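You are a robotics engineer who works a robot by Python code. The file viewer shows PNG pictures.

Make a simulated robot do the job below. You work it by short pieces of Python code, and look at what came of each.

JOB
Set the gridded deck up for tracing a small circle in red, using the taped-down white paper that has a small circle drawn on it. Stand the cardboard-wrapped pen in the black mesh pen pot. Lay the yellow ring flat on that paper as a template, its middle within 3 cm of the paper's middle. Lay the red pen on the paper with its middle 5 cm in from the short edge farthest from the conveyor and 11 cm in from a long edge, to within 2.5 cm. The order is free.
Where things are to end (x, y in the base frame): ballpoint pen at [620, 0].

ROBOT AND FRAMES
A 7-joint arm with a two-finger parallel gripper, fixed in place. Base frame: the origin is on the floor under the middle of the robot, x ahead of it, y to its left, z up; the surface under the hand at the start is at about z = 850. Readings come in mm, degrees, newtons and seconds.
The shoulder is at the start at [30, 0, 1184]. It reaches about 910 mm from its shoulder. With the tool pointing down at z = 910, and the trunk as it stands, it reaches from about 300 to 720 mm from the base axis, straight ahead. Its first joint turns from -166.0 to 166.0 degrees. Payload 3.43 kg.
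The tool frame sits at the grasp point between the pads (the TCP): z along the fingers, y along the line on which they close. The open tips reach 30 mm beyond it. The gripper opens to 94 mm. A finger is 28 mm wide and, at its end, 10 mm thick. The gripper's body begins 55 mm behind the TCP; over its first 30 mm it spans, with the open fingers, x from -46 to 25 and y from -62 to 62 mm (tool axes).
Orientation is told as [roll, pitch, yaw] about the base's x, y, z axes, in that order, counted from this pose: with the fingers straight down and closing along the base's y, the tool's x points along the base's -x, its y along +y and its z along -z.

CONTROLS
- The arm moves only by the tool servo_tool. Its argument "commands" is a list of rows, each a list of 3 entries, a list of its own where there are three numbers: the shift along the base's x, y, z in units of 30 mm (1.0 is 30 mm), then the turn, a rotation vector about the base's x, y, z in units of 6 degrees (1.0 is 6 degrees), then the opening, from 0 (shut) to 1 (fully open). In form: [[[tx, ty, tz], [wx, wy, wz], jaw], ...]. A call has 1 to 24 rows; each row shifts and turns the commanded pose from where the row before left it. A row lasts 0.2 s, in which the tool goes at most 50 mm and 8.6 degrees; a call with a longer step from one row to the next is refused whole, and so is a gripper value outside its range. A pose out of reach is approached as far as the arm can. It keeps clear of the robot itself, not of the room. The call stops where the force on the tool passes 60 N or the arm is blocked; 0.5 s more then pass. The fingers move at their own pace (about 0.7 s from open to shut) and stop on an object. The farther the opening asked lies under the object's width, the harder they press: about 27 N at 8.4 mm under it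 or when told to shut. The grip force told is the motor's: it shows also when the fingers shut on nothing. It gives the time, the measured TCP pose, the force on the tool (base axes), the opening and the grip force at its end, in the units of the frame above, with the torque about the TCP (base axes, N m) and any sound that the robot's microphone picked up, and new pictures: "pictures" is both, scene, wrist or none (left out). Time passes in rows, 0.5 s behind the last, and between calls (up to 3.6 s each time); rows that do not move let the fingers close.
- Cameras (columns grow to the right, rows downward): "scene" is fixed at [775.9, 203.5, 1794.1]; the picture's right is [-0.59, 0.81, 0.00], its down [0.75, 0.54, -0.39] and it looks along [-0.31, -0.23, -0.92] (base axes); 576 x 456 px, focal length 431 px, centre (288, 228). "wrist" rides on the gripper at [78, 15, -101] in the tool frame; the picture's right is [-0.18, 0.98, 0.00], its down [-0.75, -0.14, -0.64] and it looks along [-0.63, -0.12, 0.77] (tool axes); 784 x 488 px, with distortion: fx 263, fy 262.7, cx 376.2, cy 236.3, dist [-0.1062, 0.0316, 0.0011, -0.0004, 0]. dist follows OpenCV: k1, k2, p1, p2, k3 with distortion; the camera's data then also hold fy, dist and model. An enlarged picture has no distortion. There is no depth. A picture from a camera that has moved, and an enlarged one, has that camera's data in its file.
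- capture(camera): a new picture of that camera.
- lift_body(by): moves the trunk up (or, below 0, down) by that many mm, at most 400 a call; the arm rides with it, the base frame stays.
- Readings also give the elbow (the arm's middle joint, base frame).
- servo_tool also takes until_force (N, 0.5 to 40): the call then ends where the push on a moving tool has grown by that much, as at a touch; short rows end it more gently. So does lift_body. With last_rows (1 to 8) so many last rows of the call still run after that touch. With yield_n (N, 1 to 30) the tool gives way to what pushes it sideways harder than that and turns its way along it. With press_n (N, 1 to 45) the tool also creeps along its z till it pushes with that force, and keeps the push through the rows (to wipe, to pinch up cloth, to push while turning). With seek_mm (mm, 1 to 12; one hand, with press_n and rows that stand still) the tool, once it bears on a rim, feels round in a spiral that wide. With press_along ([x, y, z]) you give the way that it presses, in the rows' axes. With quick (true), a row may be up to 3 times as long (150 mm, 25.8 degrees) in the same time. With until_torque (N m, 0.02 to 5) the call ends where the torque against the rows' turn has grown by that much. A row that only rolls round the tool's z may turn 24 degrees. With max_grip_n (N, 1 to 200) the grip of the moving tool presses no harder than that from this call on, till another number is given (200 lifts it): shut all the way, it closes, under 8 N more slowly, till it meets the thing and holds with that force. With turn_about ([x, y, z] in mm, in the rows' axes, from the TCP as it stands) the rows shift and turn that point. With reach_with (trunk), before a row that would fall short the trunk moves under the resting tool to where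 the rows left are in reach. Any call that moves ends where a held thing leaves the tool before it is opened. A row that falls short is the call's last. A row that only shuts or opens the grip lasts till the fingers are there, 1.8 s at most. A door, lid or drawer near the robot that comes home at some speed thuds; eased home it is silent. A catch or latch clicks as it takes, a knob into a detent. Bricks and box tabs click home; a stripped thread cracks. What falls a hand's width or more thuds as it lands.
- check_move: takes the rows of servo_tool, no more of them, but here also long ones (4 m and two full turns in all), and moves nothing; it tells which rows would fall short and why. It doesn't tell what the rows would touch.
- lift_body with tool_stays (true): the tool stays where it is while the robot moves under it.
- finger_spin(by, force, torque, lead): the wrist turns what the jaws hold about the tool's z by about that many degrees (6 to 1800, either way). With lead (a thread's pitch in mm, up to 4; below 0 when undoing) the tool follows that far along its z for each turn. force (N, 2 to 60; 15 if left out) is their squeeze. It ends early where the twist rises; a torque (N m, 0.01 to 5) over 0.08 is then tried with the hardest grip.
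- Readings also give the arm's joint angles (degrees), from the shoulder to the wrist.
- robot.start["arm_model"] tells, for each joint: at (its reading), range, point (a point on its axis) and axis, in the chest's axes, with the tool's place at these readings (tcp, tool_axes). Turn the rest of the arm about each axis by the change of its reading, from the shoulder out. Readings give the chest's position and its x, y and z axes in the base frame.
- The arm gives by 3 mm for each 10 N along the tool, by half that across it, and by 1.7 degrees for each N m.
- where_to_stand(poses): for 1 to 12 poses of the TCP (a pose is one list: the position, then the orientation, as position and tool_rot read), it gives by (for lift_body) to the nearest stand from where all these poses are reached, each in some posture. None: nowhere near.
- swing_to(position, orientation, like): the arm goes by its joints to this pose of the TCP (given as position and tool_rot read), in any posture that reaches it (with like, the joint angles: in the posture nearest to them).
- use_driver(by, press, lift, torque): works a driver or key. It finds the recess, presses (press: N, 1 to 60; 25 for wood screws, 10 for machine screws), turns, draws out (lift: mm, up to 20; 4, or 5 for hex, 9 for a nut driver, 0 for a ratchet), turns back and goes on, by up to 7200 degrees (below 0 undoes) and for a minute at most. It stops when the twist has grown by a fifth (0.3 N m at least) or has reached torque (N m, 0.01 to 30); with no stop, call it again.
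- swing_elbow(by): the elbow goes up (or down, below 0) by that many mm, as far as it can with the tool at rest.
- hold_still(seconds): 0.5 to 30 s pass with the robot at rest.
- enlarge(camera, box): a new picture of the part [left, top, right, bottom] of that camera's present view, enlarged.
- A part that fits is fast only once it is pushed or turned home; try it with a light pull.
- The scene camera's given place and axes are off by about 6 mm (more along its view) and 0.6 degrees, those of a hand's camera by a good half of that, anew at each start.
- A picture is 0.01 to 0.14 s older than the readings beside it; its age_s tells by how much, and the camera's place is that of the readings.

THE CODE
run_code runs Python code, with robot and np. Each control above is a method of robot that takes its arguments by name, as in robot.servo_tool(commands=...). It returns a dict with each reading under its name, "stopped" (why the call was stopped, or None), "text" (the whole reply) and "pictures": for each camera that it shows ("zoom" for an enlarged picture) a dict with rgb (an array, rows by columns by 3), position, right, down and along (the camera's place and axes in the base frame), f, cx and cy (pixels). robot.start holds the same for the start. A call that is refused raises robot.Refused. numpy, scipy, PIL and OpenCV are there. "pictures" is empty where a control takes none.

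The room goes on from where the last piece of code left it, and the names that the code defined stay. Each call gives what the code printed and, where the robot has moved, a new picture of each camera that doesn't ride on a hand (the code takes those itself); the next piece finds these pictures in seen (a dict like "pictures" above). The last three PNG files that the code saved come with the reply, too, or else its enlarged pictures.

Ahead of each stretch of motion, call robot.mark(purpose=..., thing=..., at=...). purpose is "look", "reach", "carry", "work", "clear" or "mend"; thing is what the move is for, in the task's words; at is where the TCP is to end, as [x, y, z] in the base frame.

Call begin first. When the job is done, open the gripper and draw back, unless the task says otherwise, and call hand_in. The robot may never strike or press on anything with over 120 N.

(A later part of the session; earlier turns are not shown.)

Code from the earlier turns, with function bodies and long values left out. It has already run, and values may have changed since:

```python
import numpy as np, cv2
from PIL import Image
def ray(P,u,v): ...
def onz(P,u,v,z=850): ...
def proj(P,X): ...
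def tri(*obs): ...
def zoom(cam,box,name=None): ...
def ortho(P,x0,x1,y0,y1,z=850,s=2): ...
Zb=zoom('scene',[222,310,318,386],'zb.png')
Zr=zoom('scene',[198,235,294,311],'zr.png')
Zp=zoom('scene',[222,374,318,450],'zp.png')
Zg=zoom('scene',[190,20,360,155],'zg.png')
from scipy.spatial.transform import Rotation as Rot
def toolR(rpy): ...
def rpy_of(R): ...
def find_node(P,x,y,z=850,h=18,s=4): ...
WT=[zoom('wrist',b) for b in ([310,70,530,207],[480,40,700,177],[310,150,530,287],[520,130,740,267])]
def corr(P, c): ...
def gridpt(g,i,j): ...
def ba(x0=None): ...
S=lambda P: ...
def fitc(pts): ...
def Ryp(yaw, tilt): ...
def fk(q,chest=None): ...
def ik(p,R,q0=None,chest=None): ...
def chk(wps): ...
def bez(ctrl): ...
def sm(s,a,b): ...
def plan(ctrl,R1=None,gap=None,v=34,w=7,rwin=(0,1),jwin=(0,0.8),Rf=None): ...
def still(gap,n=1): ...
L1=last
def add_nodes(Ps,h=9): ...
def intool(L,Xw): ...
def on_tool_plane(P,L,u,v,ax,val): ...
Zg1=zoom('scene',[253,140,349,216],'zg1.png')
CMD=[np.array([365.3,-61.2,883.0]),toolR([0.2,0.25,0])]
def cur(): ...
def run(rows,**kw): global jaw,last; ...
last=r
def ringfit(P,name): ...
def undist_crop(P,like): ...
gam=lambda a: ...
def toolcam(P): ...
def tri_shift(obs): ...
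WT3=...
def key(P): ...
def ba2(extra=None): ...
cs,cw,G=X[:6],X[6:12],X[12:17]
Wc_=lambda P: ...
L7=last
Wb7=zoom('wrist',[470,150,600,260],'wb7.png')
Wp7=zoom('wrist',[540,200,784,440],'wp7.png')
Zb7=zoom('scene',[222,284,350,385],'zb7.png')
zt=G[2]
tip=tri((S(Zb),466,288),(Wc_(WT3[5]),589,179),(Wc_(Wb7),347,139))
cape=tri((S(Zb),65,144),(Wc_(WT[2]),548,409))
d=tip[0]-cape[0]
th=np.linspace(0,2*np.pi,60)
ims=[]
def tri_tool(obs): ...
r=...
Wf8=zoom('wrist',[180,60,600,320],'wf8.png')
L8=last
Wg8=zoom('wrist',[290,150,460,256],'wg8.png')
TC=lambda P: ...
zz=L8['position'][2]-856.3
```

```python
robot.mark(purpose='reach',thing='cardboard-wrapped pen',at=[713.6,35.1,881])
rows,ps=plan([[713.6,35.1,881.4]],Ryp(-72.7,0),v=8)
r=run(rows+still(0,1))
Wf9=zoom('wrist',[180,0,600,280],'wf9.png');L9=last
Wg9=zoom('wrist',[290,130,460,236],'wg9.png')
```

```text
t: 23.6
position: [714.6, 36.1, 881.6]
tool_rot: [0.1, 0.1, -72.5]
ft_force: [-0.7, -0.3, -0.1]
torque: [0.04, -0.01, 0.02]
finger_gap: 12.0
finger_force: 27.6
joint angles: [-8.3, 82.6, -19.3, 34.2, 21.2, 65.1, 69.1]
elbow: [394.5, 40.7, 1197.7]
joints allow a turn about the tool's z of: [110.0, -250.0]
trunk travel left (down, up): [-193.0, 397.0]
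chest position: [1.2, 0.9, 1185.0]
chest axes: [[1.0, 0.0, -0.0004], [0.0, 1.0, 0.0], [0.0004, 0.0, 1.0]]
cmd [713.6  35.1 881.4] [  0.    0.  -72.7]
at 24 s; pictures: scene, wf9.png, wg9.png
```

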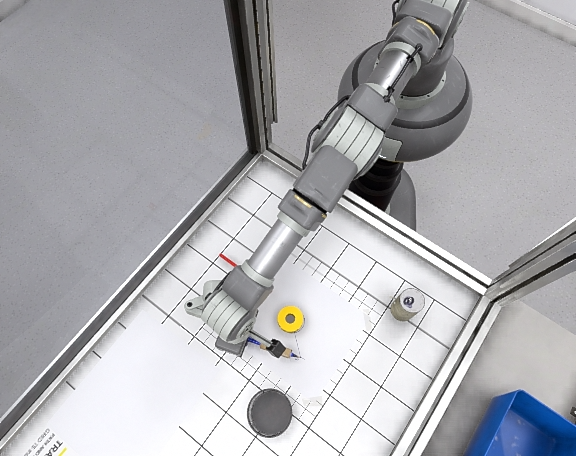

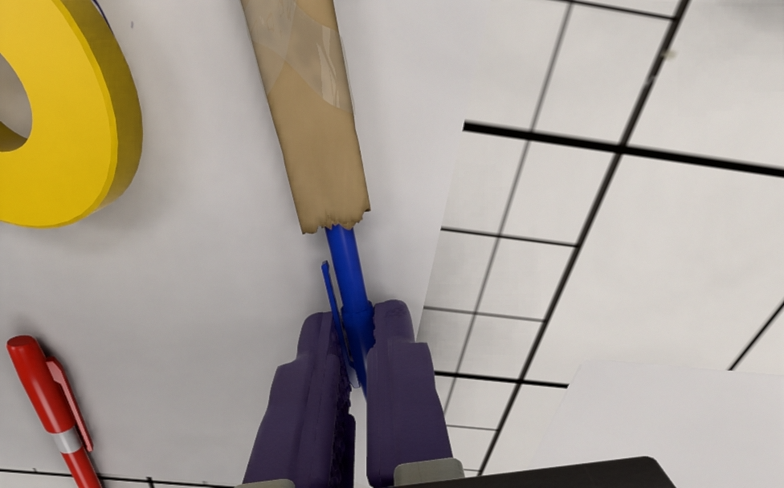

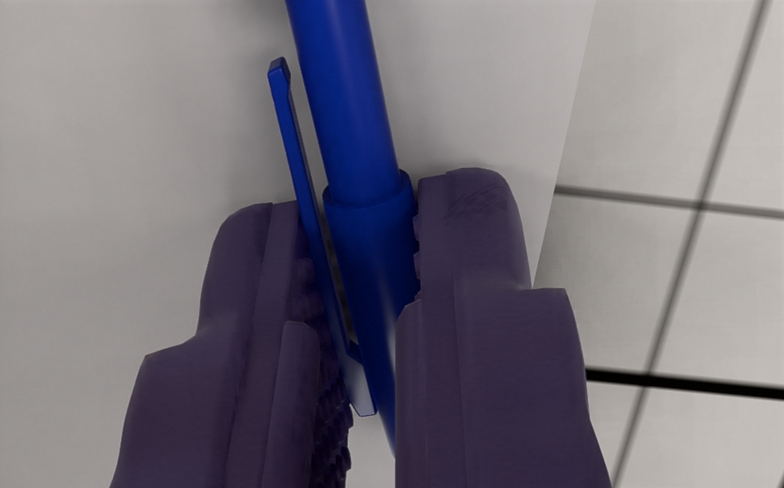

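```python
TIP=np.array([128,1.5,24.8]);POT=np.array([796,174.4]);rad=np.array([np.cos(np.radians(12)),np.sin(np.radians(12))])
Rend=Ryp(12,70);tip_end=np.r_[POT-3*rad,852.5]
tcp_end=tip_end-Rend@TIP;print(tcp_end)
robot.mark(purpose='carry',thing='cardboard-wrapped pen',at=[float(a) for a in tcp_end])
rows,ps=plan([[713.6,35.1,905]],Ryp(-72.7,0),v=12)
r=run(rows)
Wf10=zoom('wrist',[180,0,600,280],'wf10.png')
def swing(n=19):
    p0,Ra=cur();t0=p0+Ra@TIP
    f=bez([t0,t0+[0,0,80],[735,166,1015],[*tip_end[:2],1010],[*tip_end[:2],968]])
    k=np.arange(n);wt=np.minimum(1,np.minimum((k+1)/3,(n-k)/3.2));u=np.cumsum(wt)/wt.sum()
    rows=[];ps=[];pp,Rp=p0,Ra
    for s in u:
        a=min(1,s/0.92);b=min(1,s/0.97)
        R=Rot.from_rotvec(np.r_[rad[1],-rad[0],0]*70*b,degrees=True).as_matrix()@Ryp(-72.7+84.7*a,0)
        p=f(s)-R@TIP
        rows.append([[float(a) for a in (p-pp)/30],[float(a) for a in Rot.from_matrix(R@Rp.T).as_rotvec(degrees=True)/6],0.0]);pp,Rp=p,R;ps.append((p,R))
    return rows,ps
rows,ps=swing();q=last['joint angles']
for (p,R),rw in zip(ps,rows):
    q,e=ik(p,R,q);print(p,p+R@TIP,round(np.linalg.norm(rw[0])*30),round(np.linalg.norm(rw[1])*6,1),np.round(q),round(e,1))
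print(robot.check_move(commands=rows+[[[0,0,-116/30],[0,0,0],0.0]])['text'])
```

```text
[813.4  176.57 981.26]
t: 25.0
position: [713.7, 35.7, 903.7]
tool_rot: [0.1, 0.0, -72.5]
ft_force: [0.0, -0.1, -0.3]
torque: [0.0, -0.02, 0.02]
finger_gap: 12.0
finger_force: 27.0
joint angles: [-8.7, 79.5, -19.3, 36.9, 21.0, 65.7, 68.7]
elbow: [394.7, 42.8, 1217.0]
joints allow a turn about the tool's z of: [110.0, -260.0]
trunk travel left (down, up): [-193.0, 397.0]
chest position: [1.3, 0.9, 1185.0]
chest axes: [[1.0, 0.0, -0.0004], [0.0, 1.0, 0.0], [0.0004, 0.0, 1.0]]
cmd [713.6  35.1 905. ] [  0.    0.  -72.7]
[717.    36.21 911.61] [677.1  157.77 886.46] 8 2.3 [-4. 77. -3. 39.  4. 63. 72.] 0.0
[724.4   38.91 925.01] [678.14 157.92 898.6 ] 16 4.6 [-3. 75. -0. 41.  1. 60. 70.] 0.0
[736.68  44.04 945.41] [681.47 158.39 915.78] 24 6.9 [-3. 72.  0. 44.  1. 56. 64.] 0.0
[749.87  50.38 965.96] [686.67 159.12 931.59] 25 6.9 [-3. 70.  0. 45.  2. 52. 59.] 0.0
[763.44  57.79 986.37] [693.44 160.08 945.89] 26 6.9 [-4. 68.  0. 45.  3. 49. 53.] 0.0
[ 776.87   66.13 1006.34] [701.5  161.2  958.58] 25 6.9 [-4. 67.  0. 46.  4. 46. 48.] 0.0
[ 789.7    75.27 1025.55] [710.56 162.47 969.56] 25 6.9 [-5. 66.  0. 46.  4. 43. 42.] 0.0
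[ 801.49   85.08 1043.65] [720.32 163.82 978.74] 24 6.9 [-5. 65.  0. 46.  5. 40. 37.] 0.0
[ 811.85   95.42 1060.3 ] [730.5  165.23 986.08] 22 6.9 [-6. 64.  0. 46.  5. 36. 32.] 0.0
[ 820.47  106.17 1075.15] [740.81 166.65 991.51] 20 6.9 [-7. 63.  0. 47.  6. 31. 26.] 0.0
[ 827.06  117.19 1087.86] [750.95 168.05 995.01] 18 6.9 [-7. 62.  0. 49.  6. 26. 21.] 0.0
[ 831.4   128.37 1098.13] [760.64 169.38 996.58] 16 6.9 [-8. 61.  1. 52.  6. 21. 16.] 0.0
[ 833.3   139.59 1105.66] [769.59 170.6  996.21] 14 6.9 [-9. 59.  1. 55.  7. 15. 11.] 0.0
[ 832.65  150.74 1110.21] [777.51 171.67 993.93] 12 6.9 [-10.  58.   1.  58.   6.   8.   6.] 0.0
[ 829.36  161.73 1111.58] [784.1  172.57 989.78] 12 6.9 [-10.  57.   1.  62.   4.   0.   3.] 0.0
[ 823.39  172.46 1109.6 ] [789.08 173.24 983.81] 12 6.9 [-12.  57.   0.  67.   2.  -8.   1.] 0.0
[ 816.41  177.29 1104.67] [792.03 173.64 976.63] 10 4.9 [-13.  57.  -0.  71.   2. -15.  -2.] 0.0
[ 813.29  176.55 1099.8 ] [792.95 173.76 971.03] 6 1.8 [-13.  57.  -0.  72.   2. -19.  -2.] 0.0
[ 813.4   176.57 1096.76] [793.07 173.78 968.  ] 3 0.0 [-13.  57.  -0.  72.   2. -19.  -2.] 0.0
every row is in reach
at 25 s; pictures: scene, wf10.png
```

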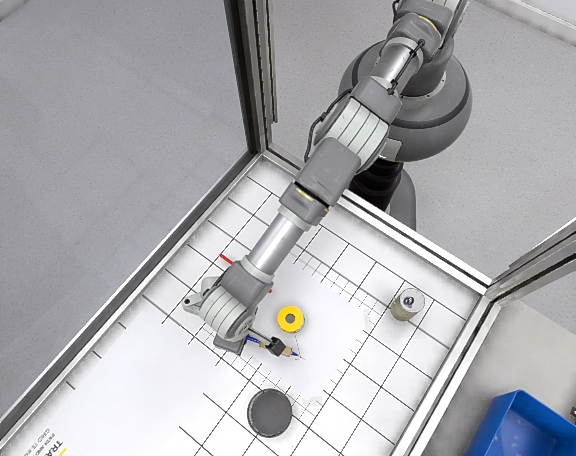

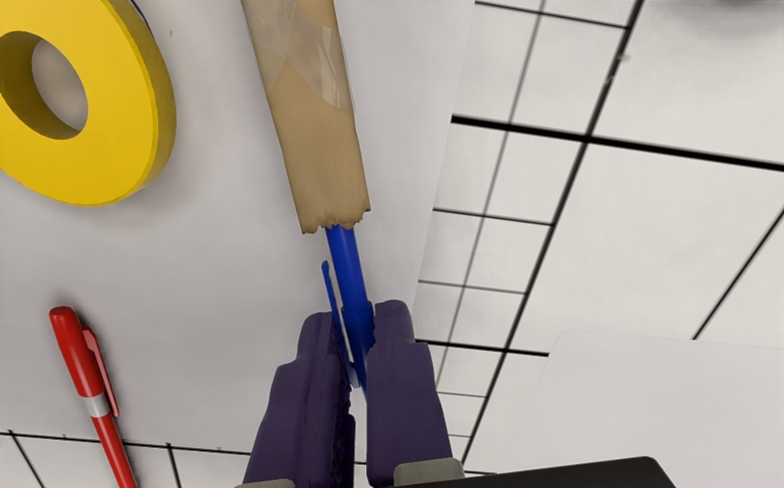

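```python
robot.mark(purpose='carry',thing='cardboard-wrapped pen',at=[float(a) for a in tcp_end])
r=run(rows,pictures='wrist');L11=last
Wf11=zoom('wrist',[180,0,600,280],'wf11.png')
Zp11=zoom('scene',[180,310,364,456],'zp11.png')
print('tip expected',proj(S(Zp11),np.array(last['position'])+toolR(last['tool_rot'])@TIP))
```

```text
t: 29.2
position: [812.0, 176.6, 1096.4]
tool_rot: [-0.4, -70.1, 12.3]
ft_force: [0.4, 0.2, 0.4]
torque: [-0.02, 0.0, -0.01]
finger_gap: 12.0
finger_force: 27.1
joint angles: [-12.6, 57.0, 0.7, 72.2, 3.7, -19.3, -3.9]
elbow: [350.1, 69.8, 1349.6]
joints allow a turn about the tool's z of: [320.0, -320.0]
trunk travel left (down, up): [-193.0, 397.0]
chest position: [1.2, 1.0, 1185.0]
chest axes: [[1.0, 0.0, -0.0004], [0.0, 1.0, -0.0001], [0.0004, 0.0001, 1.0]]
cmd [ 813.4   176.57 1096.76] [ -0. -70.  12.]
tip expected [[282.18 313.31]]
at 29 s; pictures: scene, wf11.png, zp11.png
```

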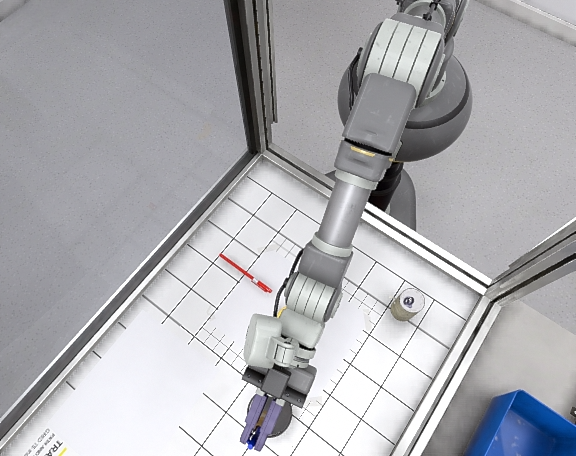

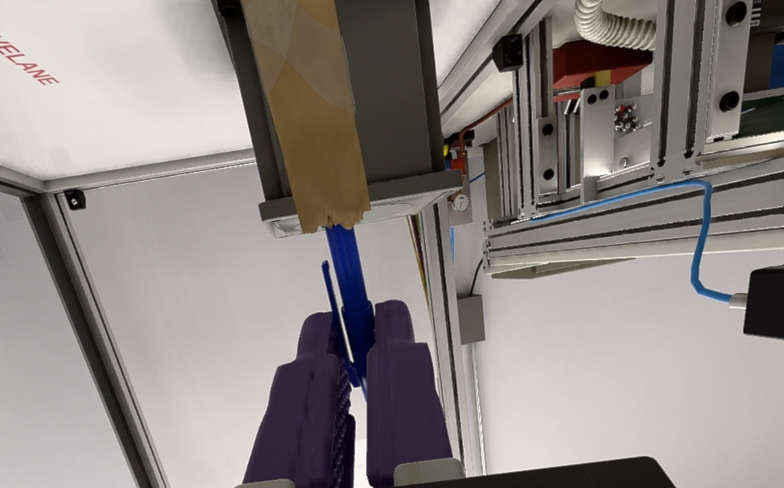

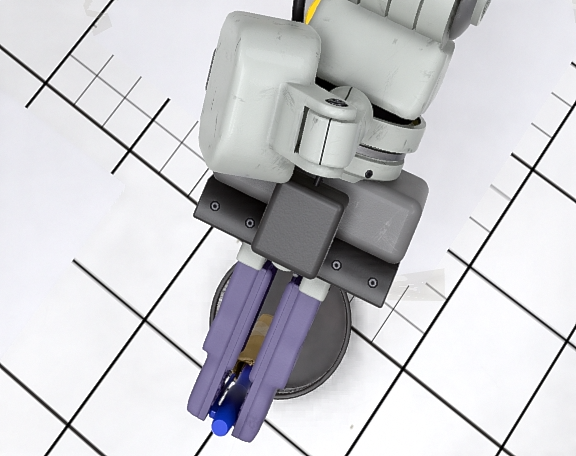

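```python
print('cap end expected',proj(S(Zp11),np.array(last['position'])+toolR(last['tool_rot'])@np.array([-21.3,1.5,24.8])))
robot.mark(purpose='carry',thing='cardboard-wrapped pen',at=[813.0,176.5,981])
rows,ps=plan([[813.0,176.5,993]],Rend,v=22)
r=run(rows)
if not r['stopped'] and np.linalg.norm(r['ft_force'])<2.5:
    r=run([[[0,0,-d/30],[0,0,0],0.0] for d in [2,1.5]+[1.1]*11],until_force=2.0)
L12=last
Wf12=zoom('wrist',[180,0,600,280],'wf12.png')
Zp12=zoom('scene',[215,370,323,456],'zp12.png')
```

```text
cap end expected [[221.68 423.3 ]]
t: 31.2
position: [812.6, 175.7, 993.0]
tool_rot: [-0.3, -70.0, 12.2]
ft_force: [0.0, 0.5, -0.5]
torque: [0.02, -0.02, 0.01]
finger_gap: 12.0
finger_force: 26.4
joint angles: [-11.3, 68.5, 3.1, 68.4, 3.4, -27.0, -5.6]
elbow: [374.1, 72.3, 1281.7]
joints allow a turn about the tool's z of: [300.0, -300.0]
trunk travel left (down, up): [-193.0, 397.0]
chest position: [1.2, 1.0, 1184.7]
chest axes: [[1.0, 0.0, -0.0004], [0.0, 1.0, -0.0001], [0.0004, 0.0001, 1.0]]
cmd [813.  176.5 993. ] [ -0. -70.  12.]
t: 33.9
position: [813.9, 175.7, 982.0]
tool_rot: [-0.3, -70.0, 12.2]
ft_force: [0.8, -0.5, 2.1]
torque: [0.01, -0.03, 0.0]
finger_gap: 12.0
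finger_force: 26.8
joint angles: [-11.2, 69.9, 3.2, 67.3, 3.2, -27.3, -5.5]
elbow: [375.6, 71.7, 1275.2]
joints allow a turn about the tool's z of: [300.0, -300.0]
trunk travel left (down, up): [-193.0, 397.0]
chest position: [1.0, 0.9, 1184.7]
chest axes: [[1.0, 0.0, -0.0002], [0.0, 1.0, 0.0], [0.0002, 0.0, 1.0]]
stopped in row 11: the force on the tool changed by as much as was asked; the commanded pose now lies on the row's line, as far along as the tool got
cmd [813.9 175.7 982. ] [ -0.3 -70.   12.2]
at 34 s; pictures: scene, wf12.png, zp12.png
```

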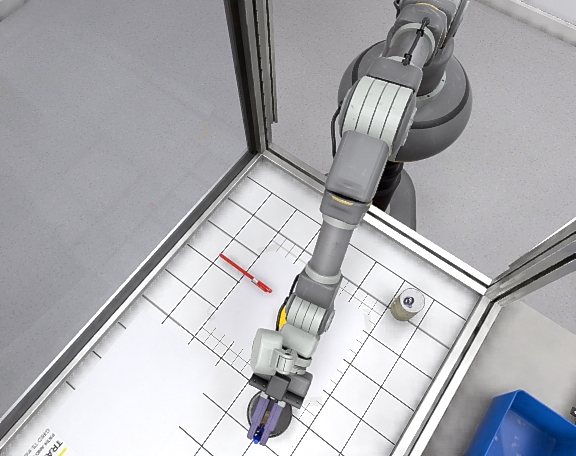

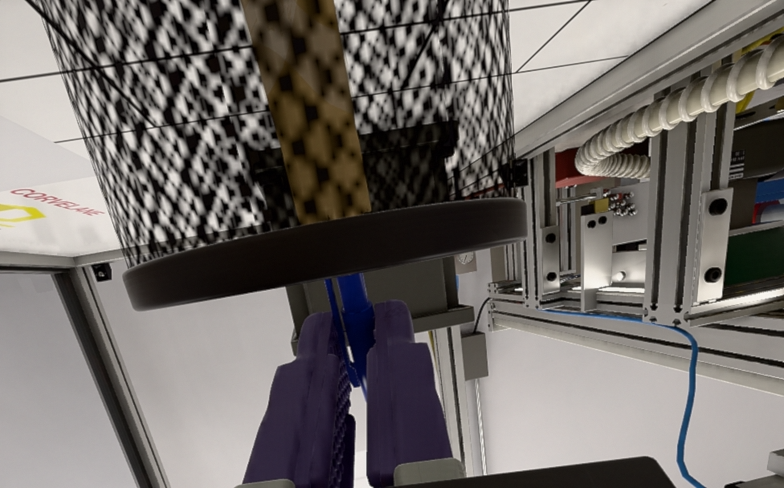

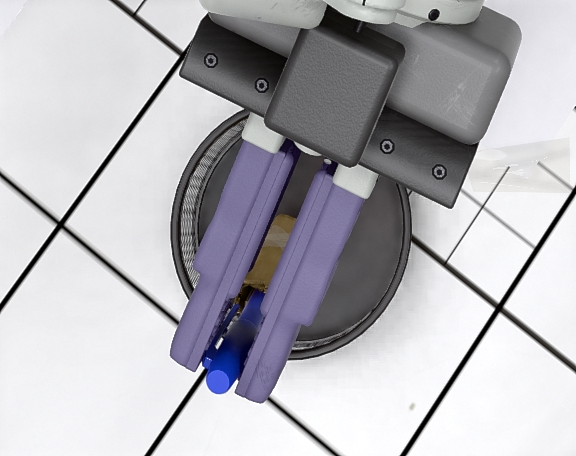

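```python
robot.mark(purpose='clear',thing='cardboard-wrapped pen',at=[float(a) for a in CMD[0]])
r=run(still(40,2))
Zp13=zoom('scene',[215,370,323,456],'zp13.png')
ta=onz(S(Zr),130,117,zt+4);ce=onz(S(Zr),443,342,zt+5);RM=(ta+ce)/2;print(ta,ce,RM)
ctrl=[[765,165,1015],[690,110,1040],[RM[0],RM[1],1010],[RM[0],RM[1],899]]
fpath=bez([CMD[0]]+ctrl);Rs=CMD[1]
def Rf(s):
    a=np.clip((s-0.08)/0.80,0,1);p=fpath(s);az=np.arctan2(p[1],p[0]-30)
    R=Rot.from_rotvec(np.array([np.sin(az),-np.cos(az),0])*70*(1-a),degrees=True).as_matrix()@Ryp(12.2+77.8*a,0)
    return R
E=Rot.from_matrix(Rs@Rf(0).T).as_rotvec();Rf2=lambda s:Rot.from_rotvec(E*(1-s)).as_matrix()@Rf(s)
rows,ps=plan(ctrl,Rf=Rf2,v=30);q=last['joint angles']
for (p,R),rw in zip(ps,rows):
    q,e=ik(p,R,q);print(p,p+R@[14,0,30],p+R@[86,17,-114],round(np.linalg.norm(rw[0])*30),round(np.linalg.norm(rw[1])*6,1),np.round(q))
print(robot.check_move(commands=rows)['text'])
```

```text
t: 34.9
position: [813.5, 175.2, 981.7]
tool_rot: [-0.3, -70.0, 12.1]
ft_force: [0.0, -0.2, 0.3]
mean force: [0.44, -0.15, 0.36]
torque: [0.0, -0.02, 0.03]
finger_gap: 40.1
finger_force: 0.0
joint angles: [-11.2, 69.8, 3.2, 67.5, 3.1, -27.4, -5.5]
elbow: [375.2, 69.9, 1272.5]
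joints allow a turn about the tool's z of: [300.0, -300.0]
trunk travel left (down, up): [-193.0, 397.0]
chest position: [1.2, 1.0, 1184.7]
chest axes: [[1.0, 0.0, -0.0003], [0.0, 1.0, -0.0001], [0.0003, 0.0001, 1.0]]
cmd [813.9 175.7 982. ] [ -0.3 -70.   12.2]
[ 600.58 -124.25  854.37] [599.96  26.11 855.37] [600.27 -49.07 854.87]
[803.1  172.65 988.83] [826.01 177.44 965.42] [666.02 161.   946.97] 13 0.0 [-12.  68.   1.  72.   2. -29.  -2.]
[789.67 167.08 996.14] [811.56 170.72 971.57] [651.34 150.24 960.61] 16 4.5 [-13.  64.  -0.  76.   2. -27.  -5.]
[ 777.73  160.63 1001.6 ] [798.02 162.55 975.51] [638.29 136.18 976.3 ] 15 6.7 [-13.  61.  -1.  79.   1. -22.  -9.]
[ 765.26  152.53 1006.34] [783.91 152.69 978.99] [625.72 120.82 992.01] 16 6.7 [-12.  58.  -1.  81.   1. -18. -14.]
[ 752.34  142.8  1010.22] [769.33 141.2  981.86] [ 613.81  104.27 1007.53] 17 6.7 [-12.  55.  -1.  84.   1. -13. -19.]
[ 739.05  131.52 1013.15] [754.39 128.17 984.01] [ 602.75   86.65 1022.62] 18 6.7 [-11.  53.  -1.  85.  -0.  -8. -24.]
[ 725.5   118.77 1015.02] [739.21 113.71 985.31] [ 592.73   68.09 1037.  ] 19 6.7 [-11.  51.  -1.  87.  -2.  -3. -27.]
[ 711.8   104.69 1015.7 ] [723.9   97.99 985.62] [ 583.95   48.75 1050.4 ] 20 6.7 [ -9.  49.  -1.  88.  -6.   2. -30.]
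[ 698.07   89.45 1015.09] [708.61  81.22 984.8 ] [ 576.6    28.8  1062.48] 21 6.7 [ -7.  48.   1.  89.  -8.   7. -35.]
[ 684.44   73.28 1013.06] [693.48  63.64 982.7 ] [ 570.87    8.42 1072.86] 21 6.7 [ -5.  47.   2.  90.  -7.  11. -42.]
[ 671.07   56.44 1009.48] [678.66  45.54 979.16] [ 566.96  -12.18 1081.14] 22 6.7 [ -4.  46.   2.  90.  -5.  16. -50.]
[ 658.14   39.25 1004.24] [664.36  27.28 974.  ] [ 565.02  -32.73 1086.87] 22 6.7 [ -3.  46.   1.  90.  -3.  21. -58.]
[645.86  22.12 997.18] [650.77   9.28 967.06] [ 565.2   -52.94 1089.59] 22 6.7 [ -1.  47.   1.  90.  -2.  25. -65.]
[634.46   5.51 988.17] [638.12  -7.97 958.16] [ 567.58  -72.4  1088.86] 22 6.7 [  0.  47.   1.  89.  -1.  29. -72.]
[624.22 -10.03 977.11] [626.69 -23.93 947.17] [ 572.23  -90.63 1084.26] 22 6.7 [  1.  49.   1.  87.  -1.  34. -79.]
[615.42 -23.88 963.88] [616.73 -37.97 933.95] [ 579.16 -107.03 1075.47] 21 6.7 [  3.  51.   0.  85.  -1.  38. -86.]
[608.35 -35.37 948.39] [608.53 -49.43 918.41] [ 588.37 -120.86 1062.29] 21 6.7 [  4.  54.   0.  82.  -1.  43. -92.]
[602.4  -45.37 925.65] [602.39 -59.39 895.66] [ 585.33 -131.3  1039.7 ] 26 1.2 [  5.  56.   0.  83.  -0.  41. -94.]
[600.5  -48.66 908.02] [600.5  -62.67 878.02] [ 583.48 -134.64 1022.04] 18 0.0 [  5.  58.   0.  82.  -0.  40. -95.]
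[600.27 -49.07 899.  ] [600.27 -63.07 869.  ] [ 583.27 -135.07 1013.  ] 9 0.0 [  5.  59.   0.  82.  -0.  39. -95.]
every row is in reach
at 35 s; pictures: scene, zp13.png
```

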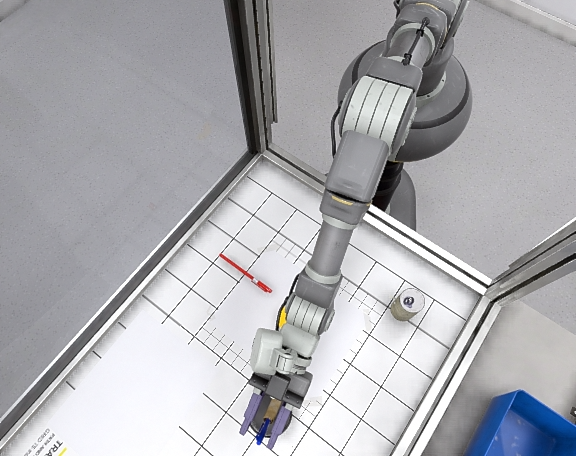

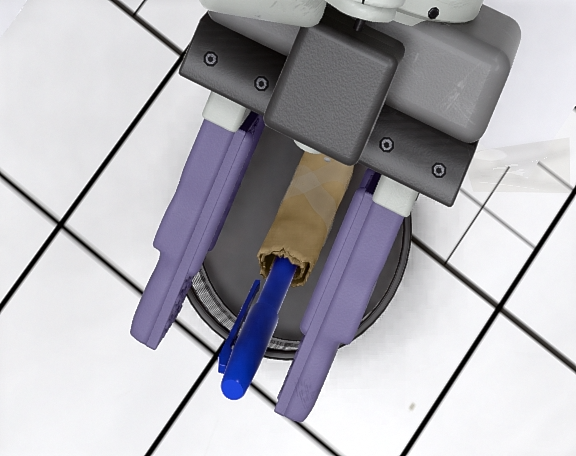

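```python
robot.mark(purpose='reach',thing='red pen',at=[float(RM[0]),float(RM[1]),881])
r=run(rows);L14=last
Wf14=zoom('wrist',[180,0,600,300],'wf14.png')
Zp14=zoom('scene',[215,370,323,456],'zp14.png')
Zr14=zoom('scene',[150,170,380,352],'zr14.png')
```

```text
t: 39.5
position: [600.0, -49.3, 900.9]
tool_rot: [0.0, -0.1, 89.9]
ft_force: [1.1, 0.8, -0.1]
torque: [0.01, -0.03, -0.02]
finger_gap: 40.1
finger_force: 0.1
joint angles: [18.5, 60.6, 21.5, 82.3, -28.2, 42.4, -75.9]
elbow: [353.9, -90.8, 1330.7]
joints allow a turn about the tool's z of: [300.0, -110.0]
trunk travel left (down, up): [-193.0, 397.0]
chest position: [1.2, 0.8, 1184.7]
chest axes: [[1.0, 0.0, -0.0003], [0.0, 1.0, 0.0001], [0.0003, -0.0001, 1.0]]
cmd [600.27 -49.07 899.  ] [-0. -0. 90.]
at 39 s; pictures: scene, wf14.png, zp14.png, zr14.png
```

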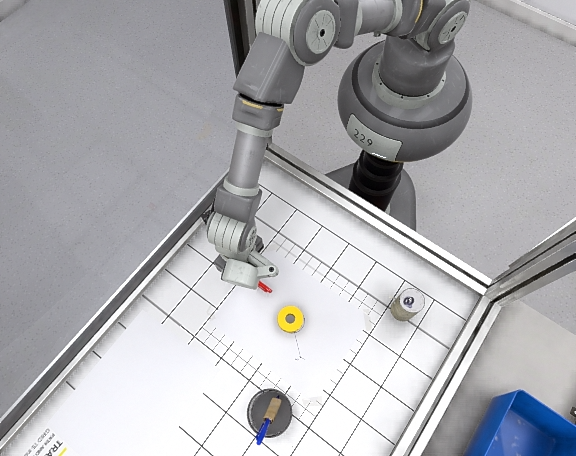

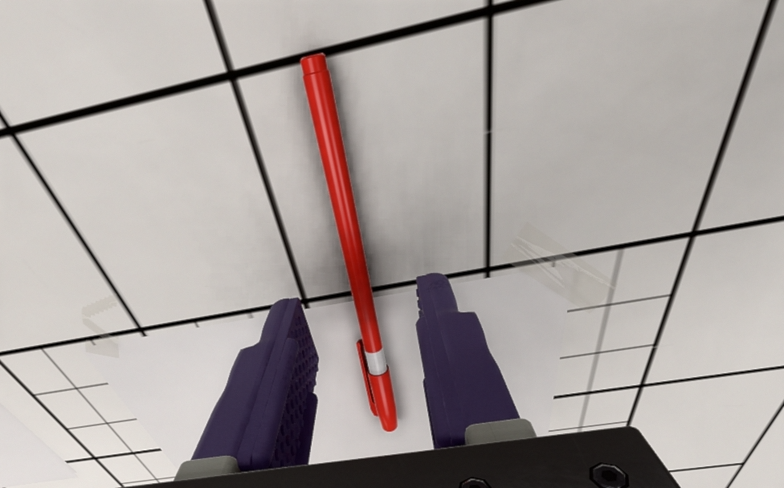

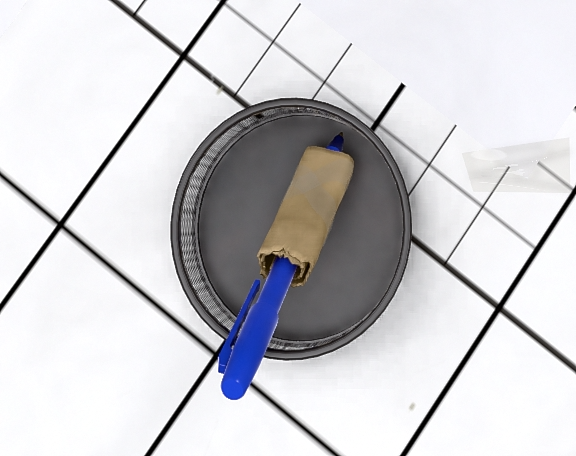

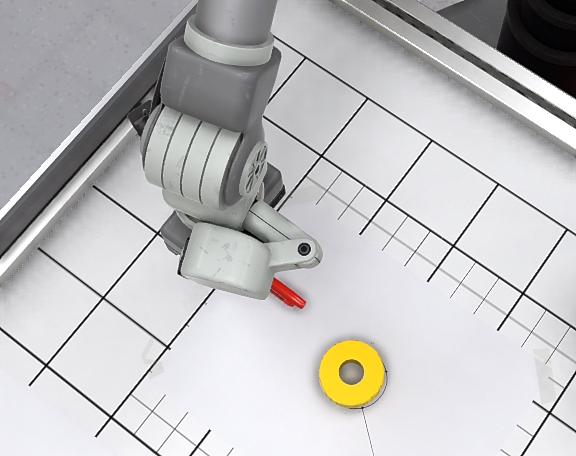

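```python
zz=L14['position'][2]-854.6
a=onz(TC(Wf14),313,60,zz);b=onz(TC(Wf14),390,427,zz-1);print(a,b,(a+b)/2)
print('blue tip',onz(S(Zp14),341,131,853),'cap end',onz(S(Zp14),233,388,976))
m=np.array(L14['position'])+toolR(L14['tool_rot'])@((a+b)/2);print(m)
if np.linalg.norm(m[:2]-RM[:2])<4:
    robot.mark(purpose='reach',thing='red pen',at=[float(RM[0]),float(RM[1]),881])
    rows,ps=plan([[(RM[0]+m[0])/2,RM[1],881.0]],Ryp(90.2,0),v=8)
    r=run(rows+still(0,1));L15=last
    Wf15=zoom('wrist',[180,0,600,300],'wf15.png')
```

```text
[75.55 -0.02 46.3 ] [-73.97  -0.61  45.3 ] [ 0.79 -0.31 45.8 ]
blue tip [760.62 166.26 853.  ] cap end [844.05 189.27 976.  ]
[600.31 -50.01 855.1 ]
t: 41.6
position: [600.0, -49.3, 880.9]
tool_rot: [0.0, -0.1, 89.9]
ft_force: [0.4, -0.6, -1.1]
torque: [-0.03, 0.0, -0.01]
finger_gap: 6.2
finger_force: 27.1
joint angles: [18.0, 62.8, 20.8, 81.4, -28.7, 41.1, -75.7]
elbow: [357.0, -93.2, 1320.5]
joints allow a turn about the tool's z of: [300.0, -110.0]
trunk travel left (down, up): [-193.0, 397.0]
chest position: [1.2, 0.9, 1184.7]
chest axes: [[1.0, 0.0, -0.0003], [0.0, 1.0, 0.0], [0.0003, 0.0, 1.0]]
cmd [600.29 -49.07 881.  ] [ 0.   0.  90.2]
at 42 s; pictures: scene, wf15.png
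```

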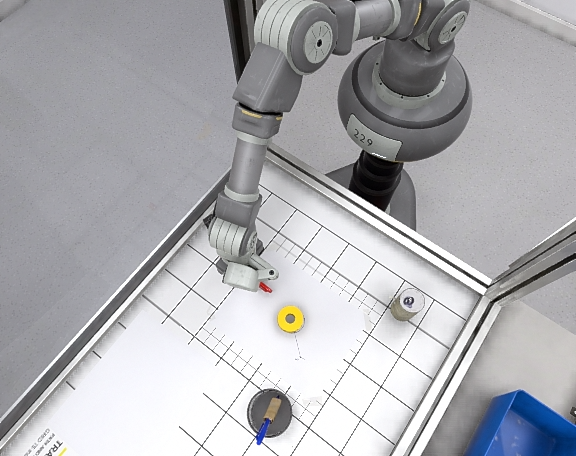

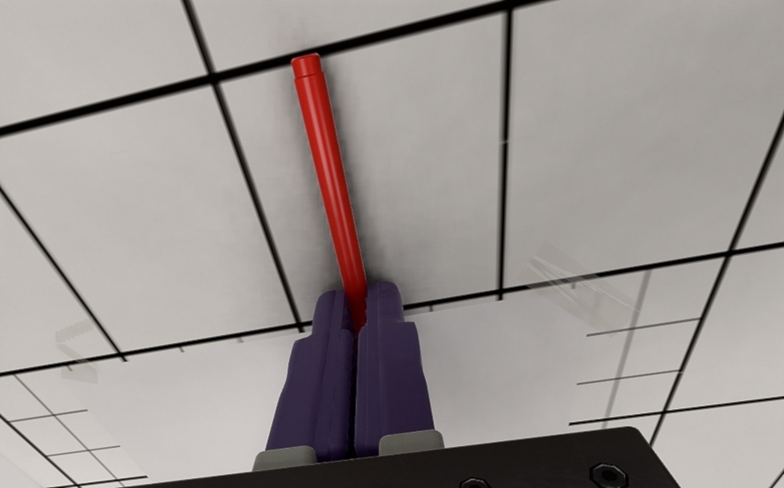

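```python
robot.mark(purpose='carry',thing='red pen',at=[623.3,2,881.2])
rows,ps=plan([[600.3,-49,915],[623.3,2,915],[623.3,2,884]],Ryp(0,0),v=14,w=7.5,rwin=(0.08,0.92))
rows+=[[[0,0,-1.8/30],[0,0,0],0.0],[[0,0,-1.0/30],[0,0,0],0.0]]
print(len(rows),robot.check_move(commands=rows)['text'])
r=run(rows);L16=last
Wf16=zoom('wrist',[180,0,600,300],'wf16.png')
```

```text
17 every row is in reach
t: 45.3
position: [622.7, 2.6, 882.6]
tool_rot: [0.3, 0.0, 0.1]
ft_force: [-0.1, 0.0, 1.0]
torque: [0.03, 0.03, -0.01]
finger_gap: 6.2
finger_force: 27.0
joint angles: [0.6, 63.3, 1.4, 75.2, -1.6, 41.5, 1.1]
elbow: [371.5, -0.3, 1312.5]
joints allow a turn about the tool's z of: [210.0, -210.0]
trunk travel left (down, up): [-193.0, 397.0]
chest position: [1.2, 0.9, 1184.7]
chest axes: [[1.0, 0.0, -0.0003], [0.0, 1.0, 0.0], [0.0003, 0.0, 1.0]]
cmd [623.3   2.  881.2] [ 0.  0. -0.]
at 45 s; pictures: scene, wf16.png
```

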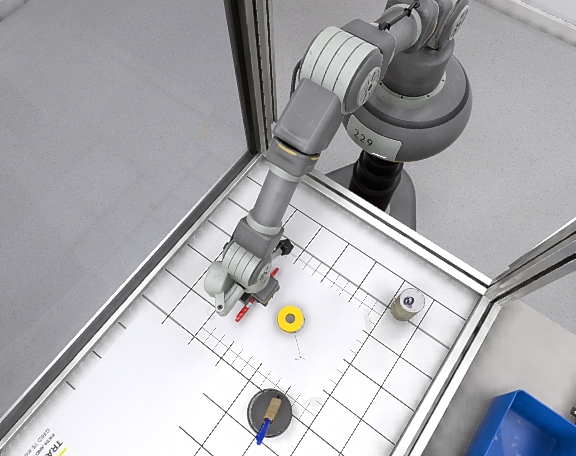

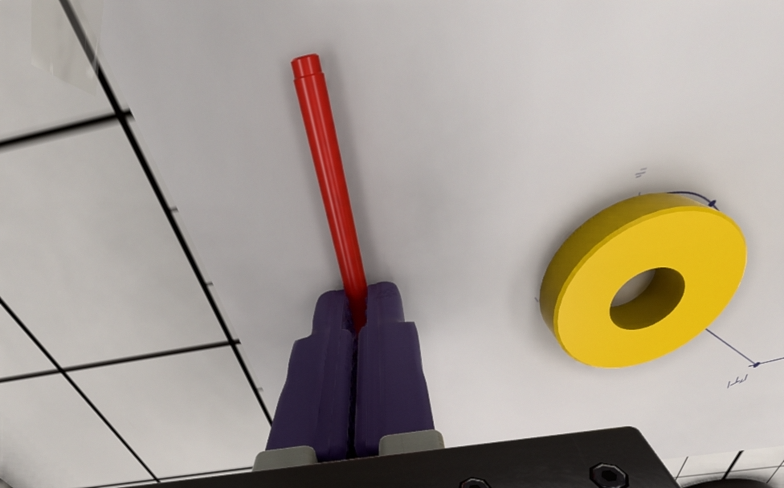

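```python
robot.mark(purpose='clear',thing='red pen',at=[500,-20,1040])
r=run(still(36,1))
if r['finger_gap']>25:
    rows,ps=plan([[623.3,2,970],[500,-20,1040]],Ryp(0,0),gap=94,v=32,jwin=(0.3,0.7))
    r=run(rows)
ZF=zoom('scene',[195,235,385,415],'zf.png')
ZF2=zoom('scene',[215,255,320,338],'zf2.png')
Image.fromarray(ortho(S(ZF),480,800,-90,270,zt,2.5)).save('of.png')
```

```text
t: 46.1
position: [623.0, 2.6, 882.2]
tool_rot: [0.3, 0.0, 0.2]
ft_force: [-0.5, 0.3, -0.3]
mean force: [0.12, 0.11, 0.26]
torque: [-0.02, 0.02, -0.02]
finger_gap: 36.1
finger_force: 0.1
joint angles: [0.6, 63.4, 1.4, 75.0, -1.6, 41.6, 1.1]
elbow: [370.6, -1.7, 1312.9]
joints allow a turn about the tool's z of: [210.0, -210.0]
trunk travel left (down, up): [-193.0, 397.0]
chest position: [1.2, 0.9, 1184.7]
chest axes: [[1.0, 0.0, -0.0003], [0.0, 1.0, 0.0], [0.0003, 0.0, 1.0]]
cmd [623.3   2.  881.2] [ 0.  0. -0.]
t: 48.4
position: [499.0, -20.6, 1039.9]
tool_rot: [-0.1, -0.2, 0.0]
ft_force: [-0.3, -0.5, 0.4]
torque: [-0.01, -0.02, 0.02]
finger_gap: 93.3
finger_force: 0.0
joint angles: [3.7, 31.2, 1.6, 108.0, -1.3, 40.6, -1.3]
elbow: [251.5, -14.6, 1478.1]
joints allow a turn about the tool's z of: [230.0, -220.0]
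trunk travel left (down, up): [-193.0, 397.0]
chest position: [1.1, 0.9, 1184.7]
chest axes: [[1.0, 0.0, -0.0002], [0.0, 1.0, 0.0], [0.0002, 0.0, 1.0]]
cmd [ 500.  -20. 1040.] [-0.  0.  0.]
at 48 s; pictures: scene, zf.png, zf2.png, of.png
```

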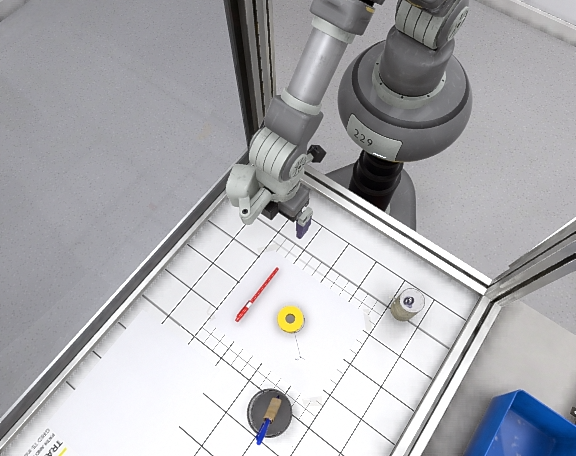

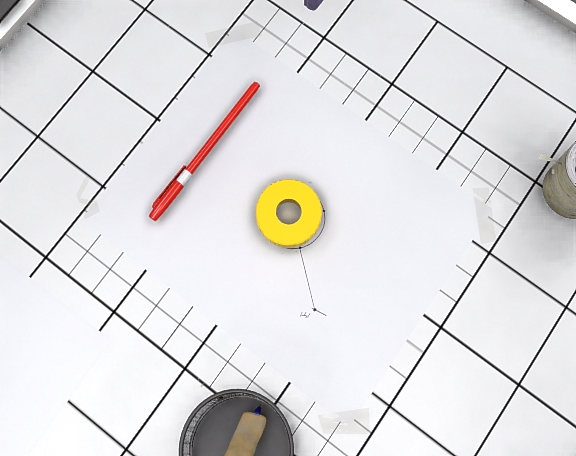

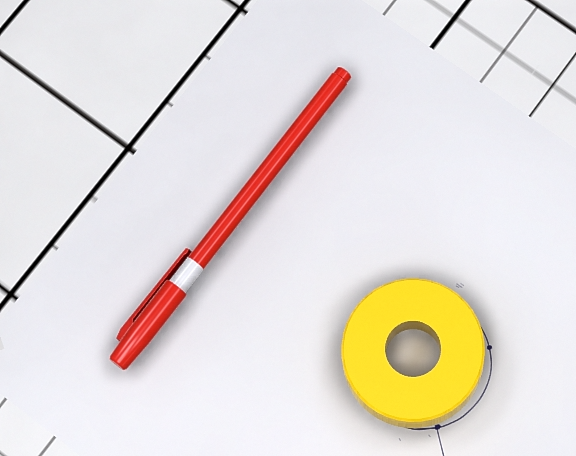

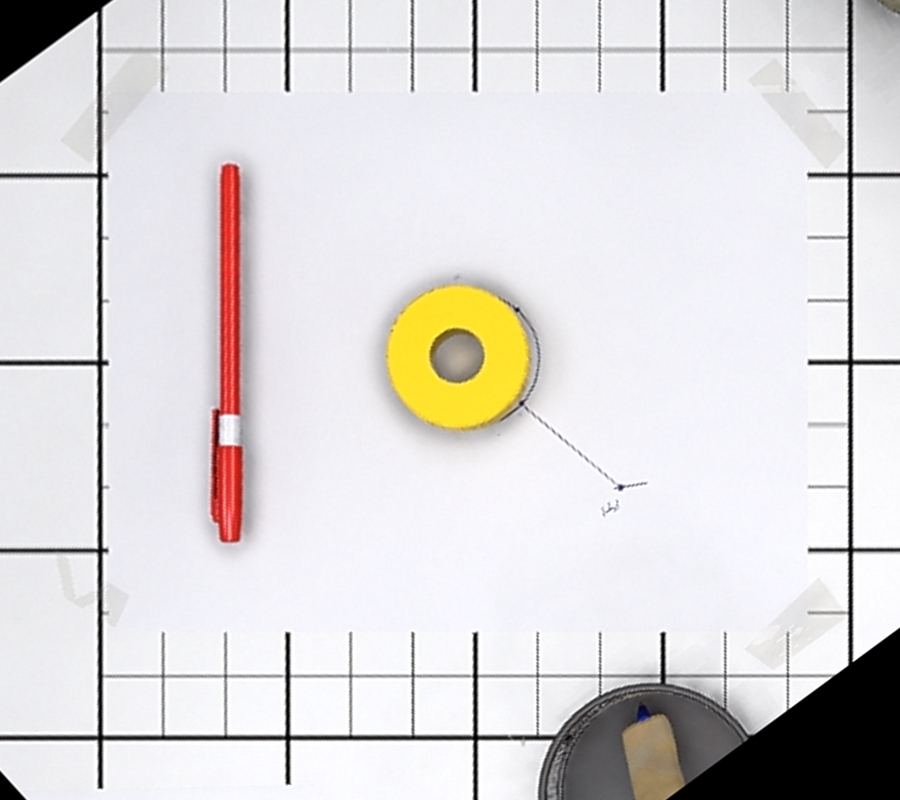

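```python
x0,x1,y0,y1=480+92/2.5,480+632/2.5,-90+108/2.5,-90+807/2.5
mid=np.array([(x0+x1)/2,(y0+y1)/2])
ring=onz(S(ZF2),413,348.5,zt+15.6);pen=(onz(S(ZF2),345,70,zt+4)+onz(S(ZF2),116,364,zt+5))/2
print('paper',x0,x1,y0,y1,'ring',ring,'off',np.linalg.norm(ring[:2]-mid))
print('red pen',pen,'from short edge',pen[1]-y0,'from long edges',pen[0]-x0,x1-pen[0])
Zp2=zoom('scene',[222,374,318,450])
Image.fromarray(np.hstack([Zp['rgb'],Zp2['rgb']])).save('potcmp.png')
```

```text
paper 516.8 732.8 -46.8 232.8 ring [624.69  94.96 865.97] off 1.9589235070435327
red pen [621.92   2.99 854.87] from short edge 49.78588368805275 from long edges 105.11630131092409 110.88369868907591
at 48 s; pictures: potcmp.png
```

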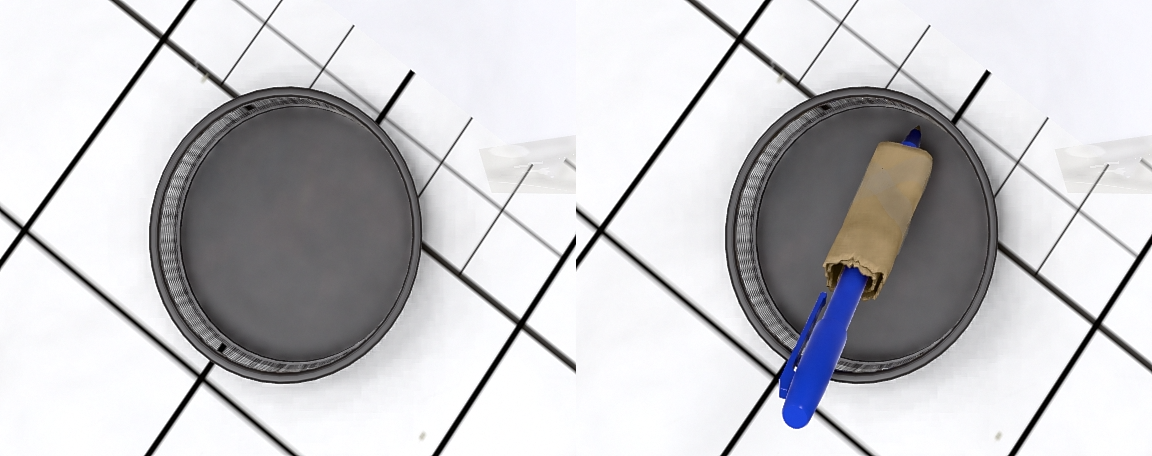

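Request:
hand_in()

```text
Handed in.
```

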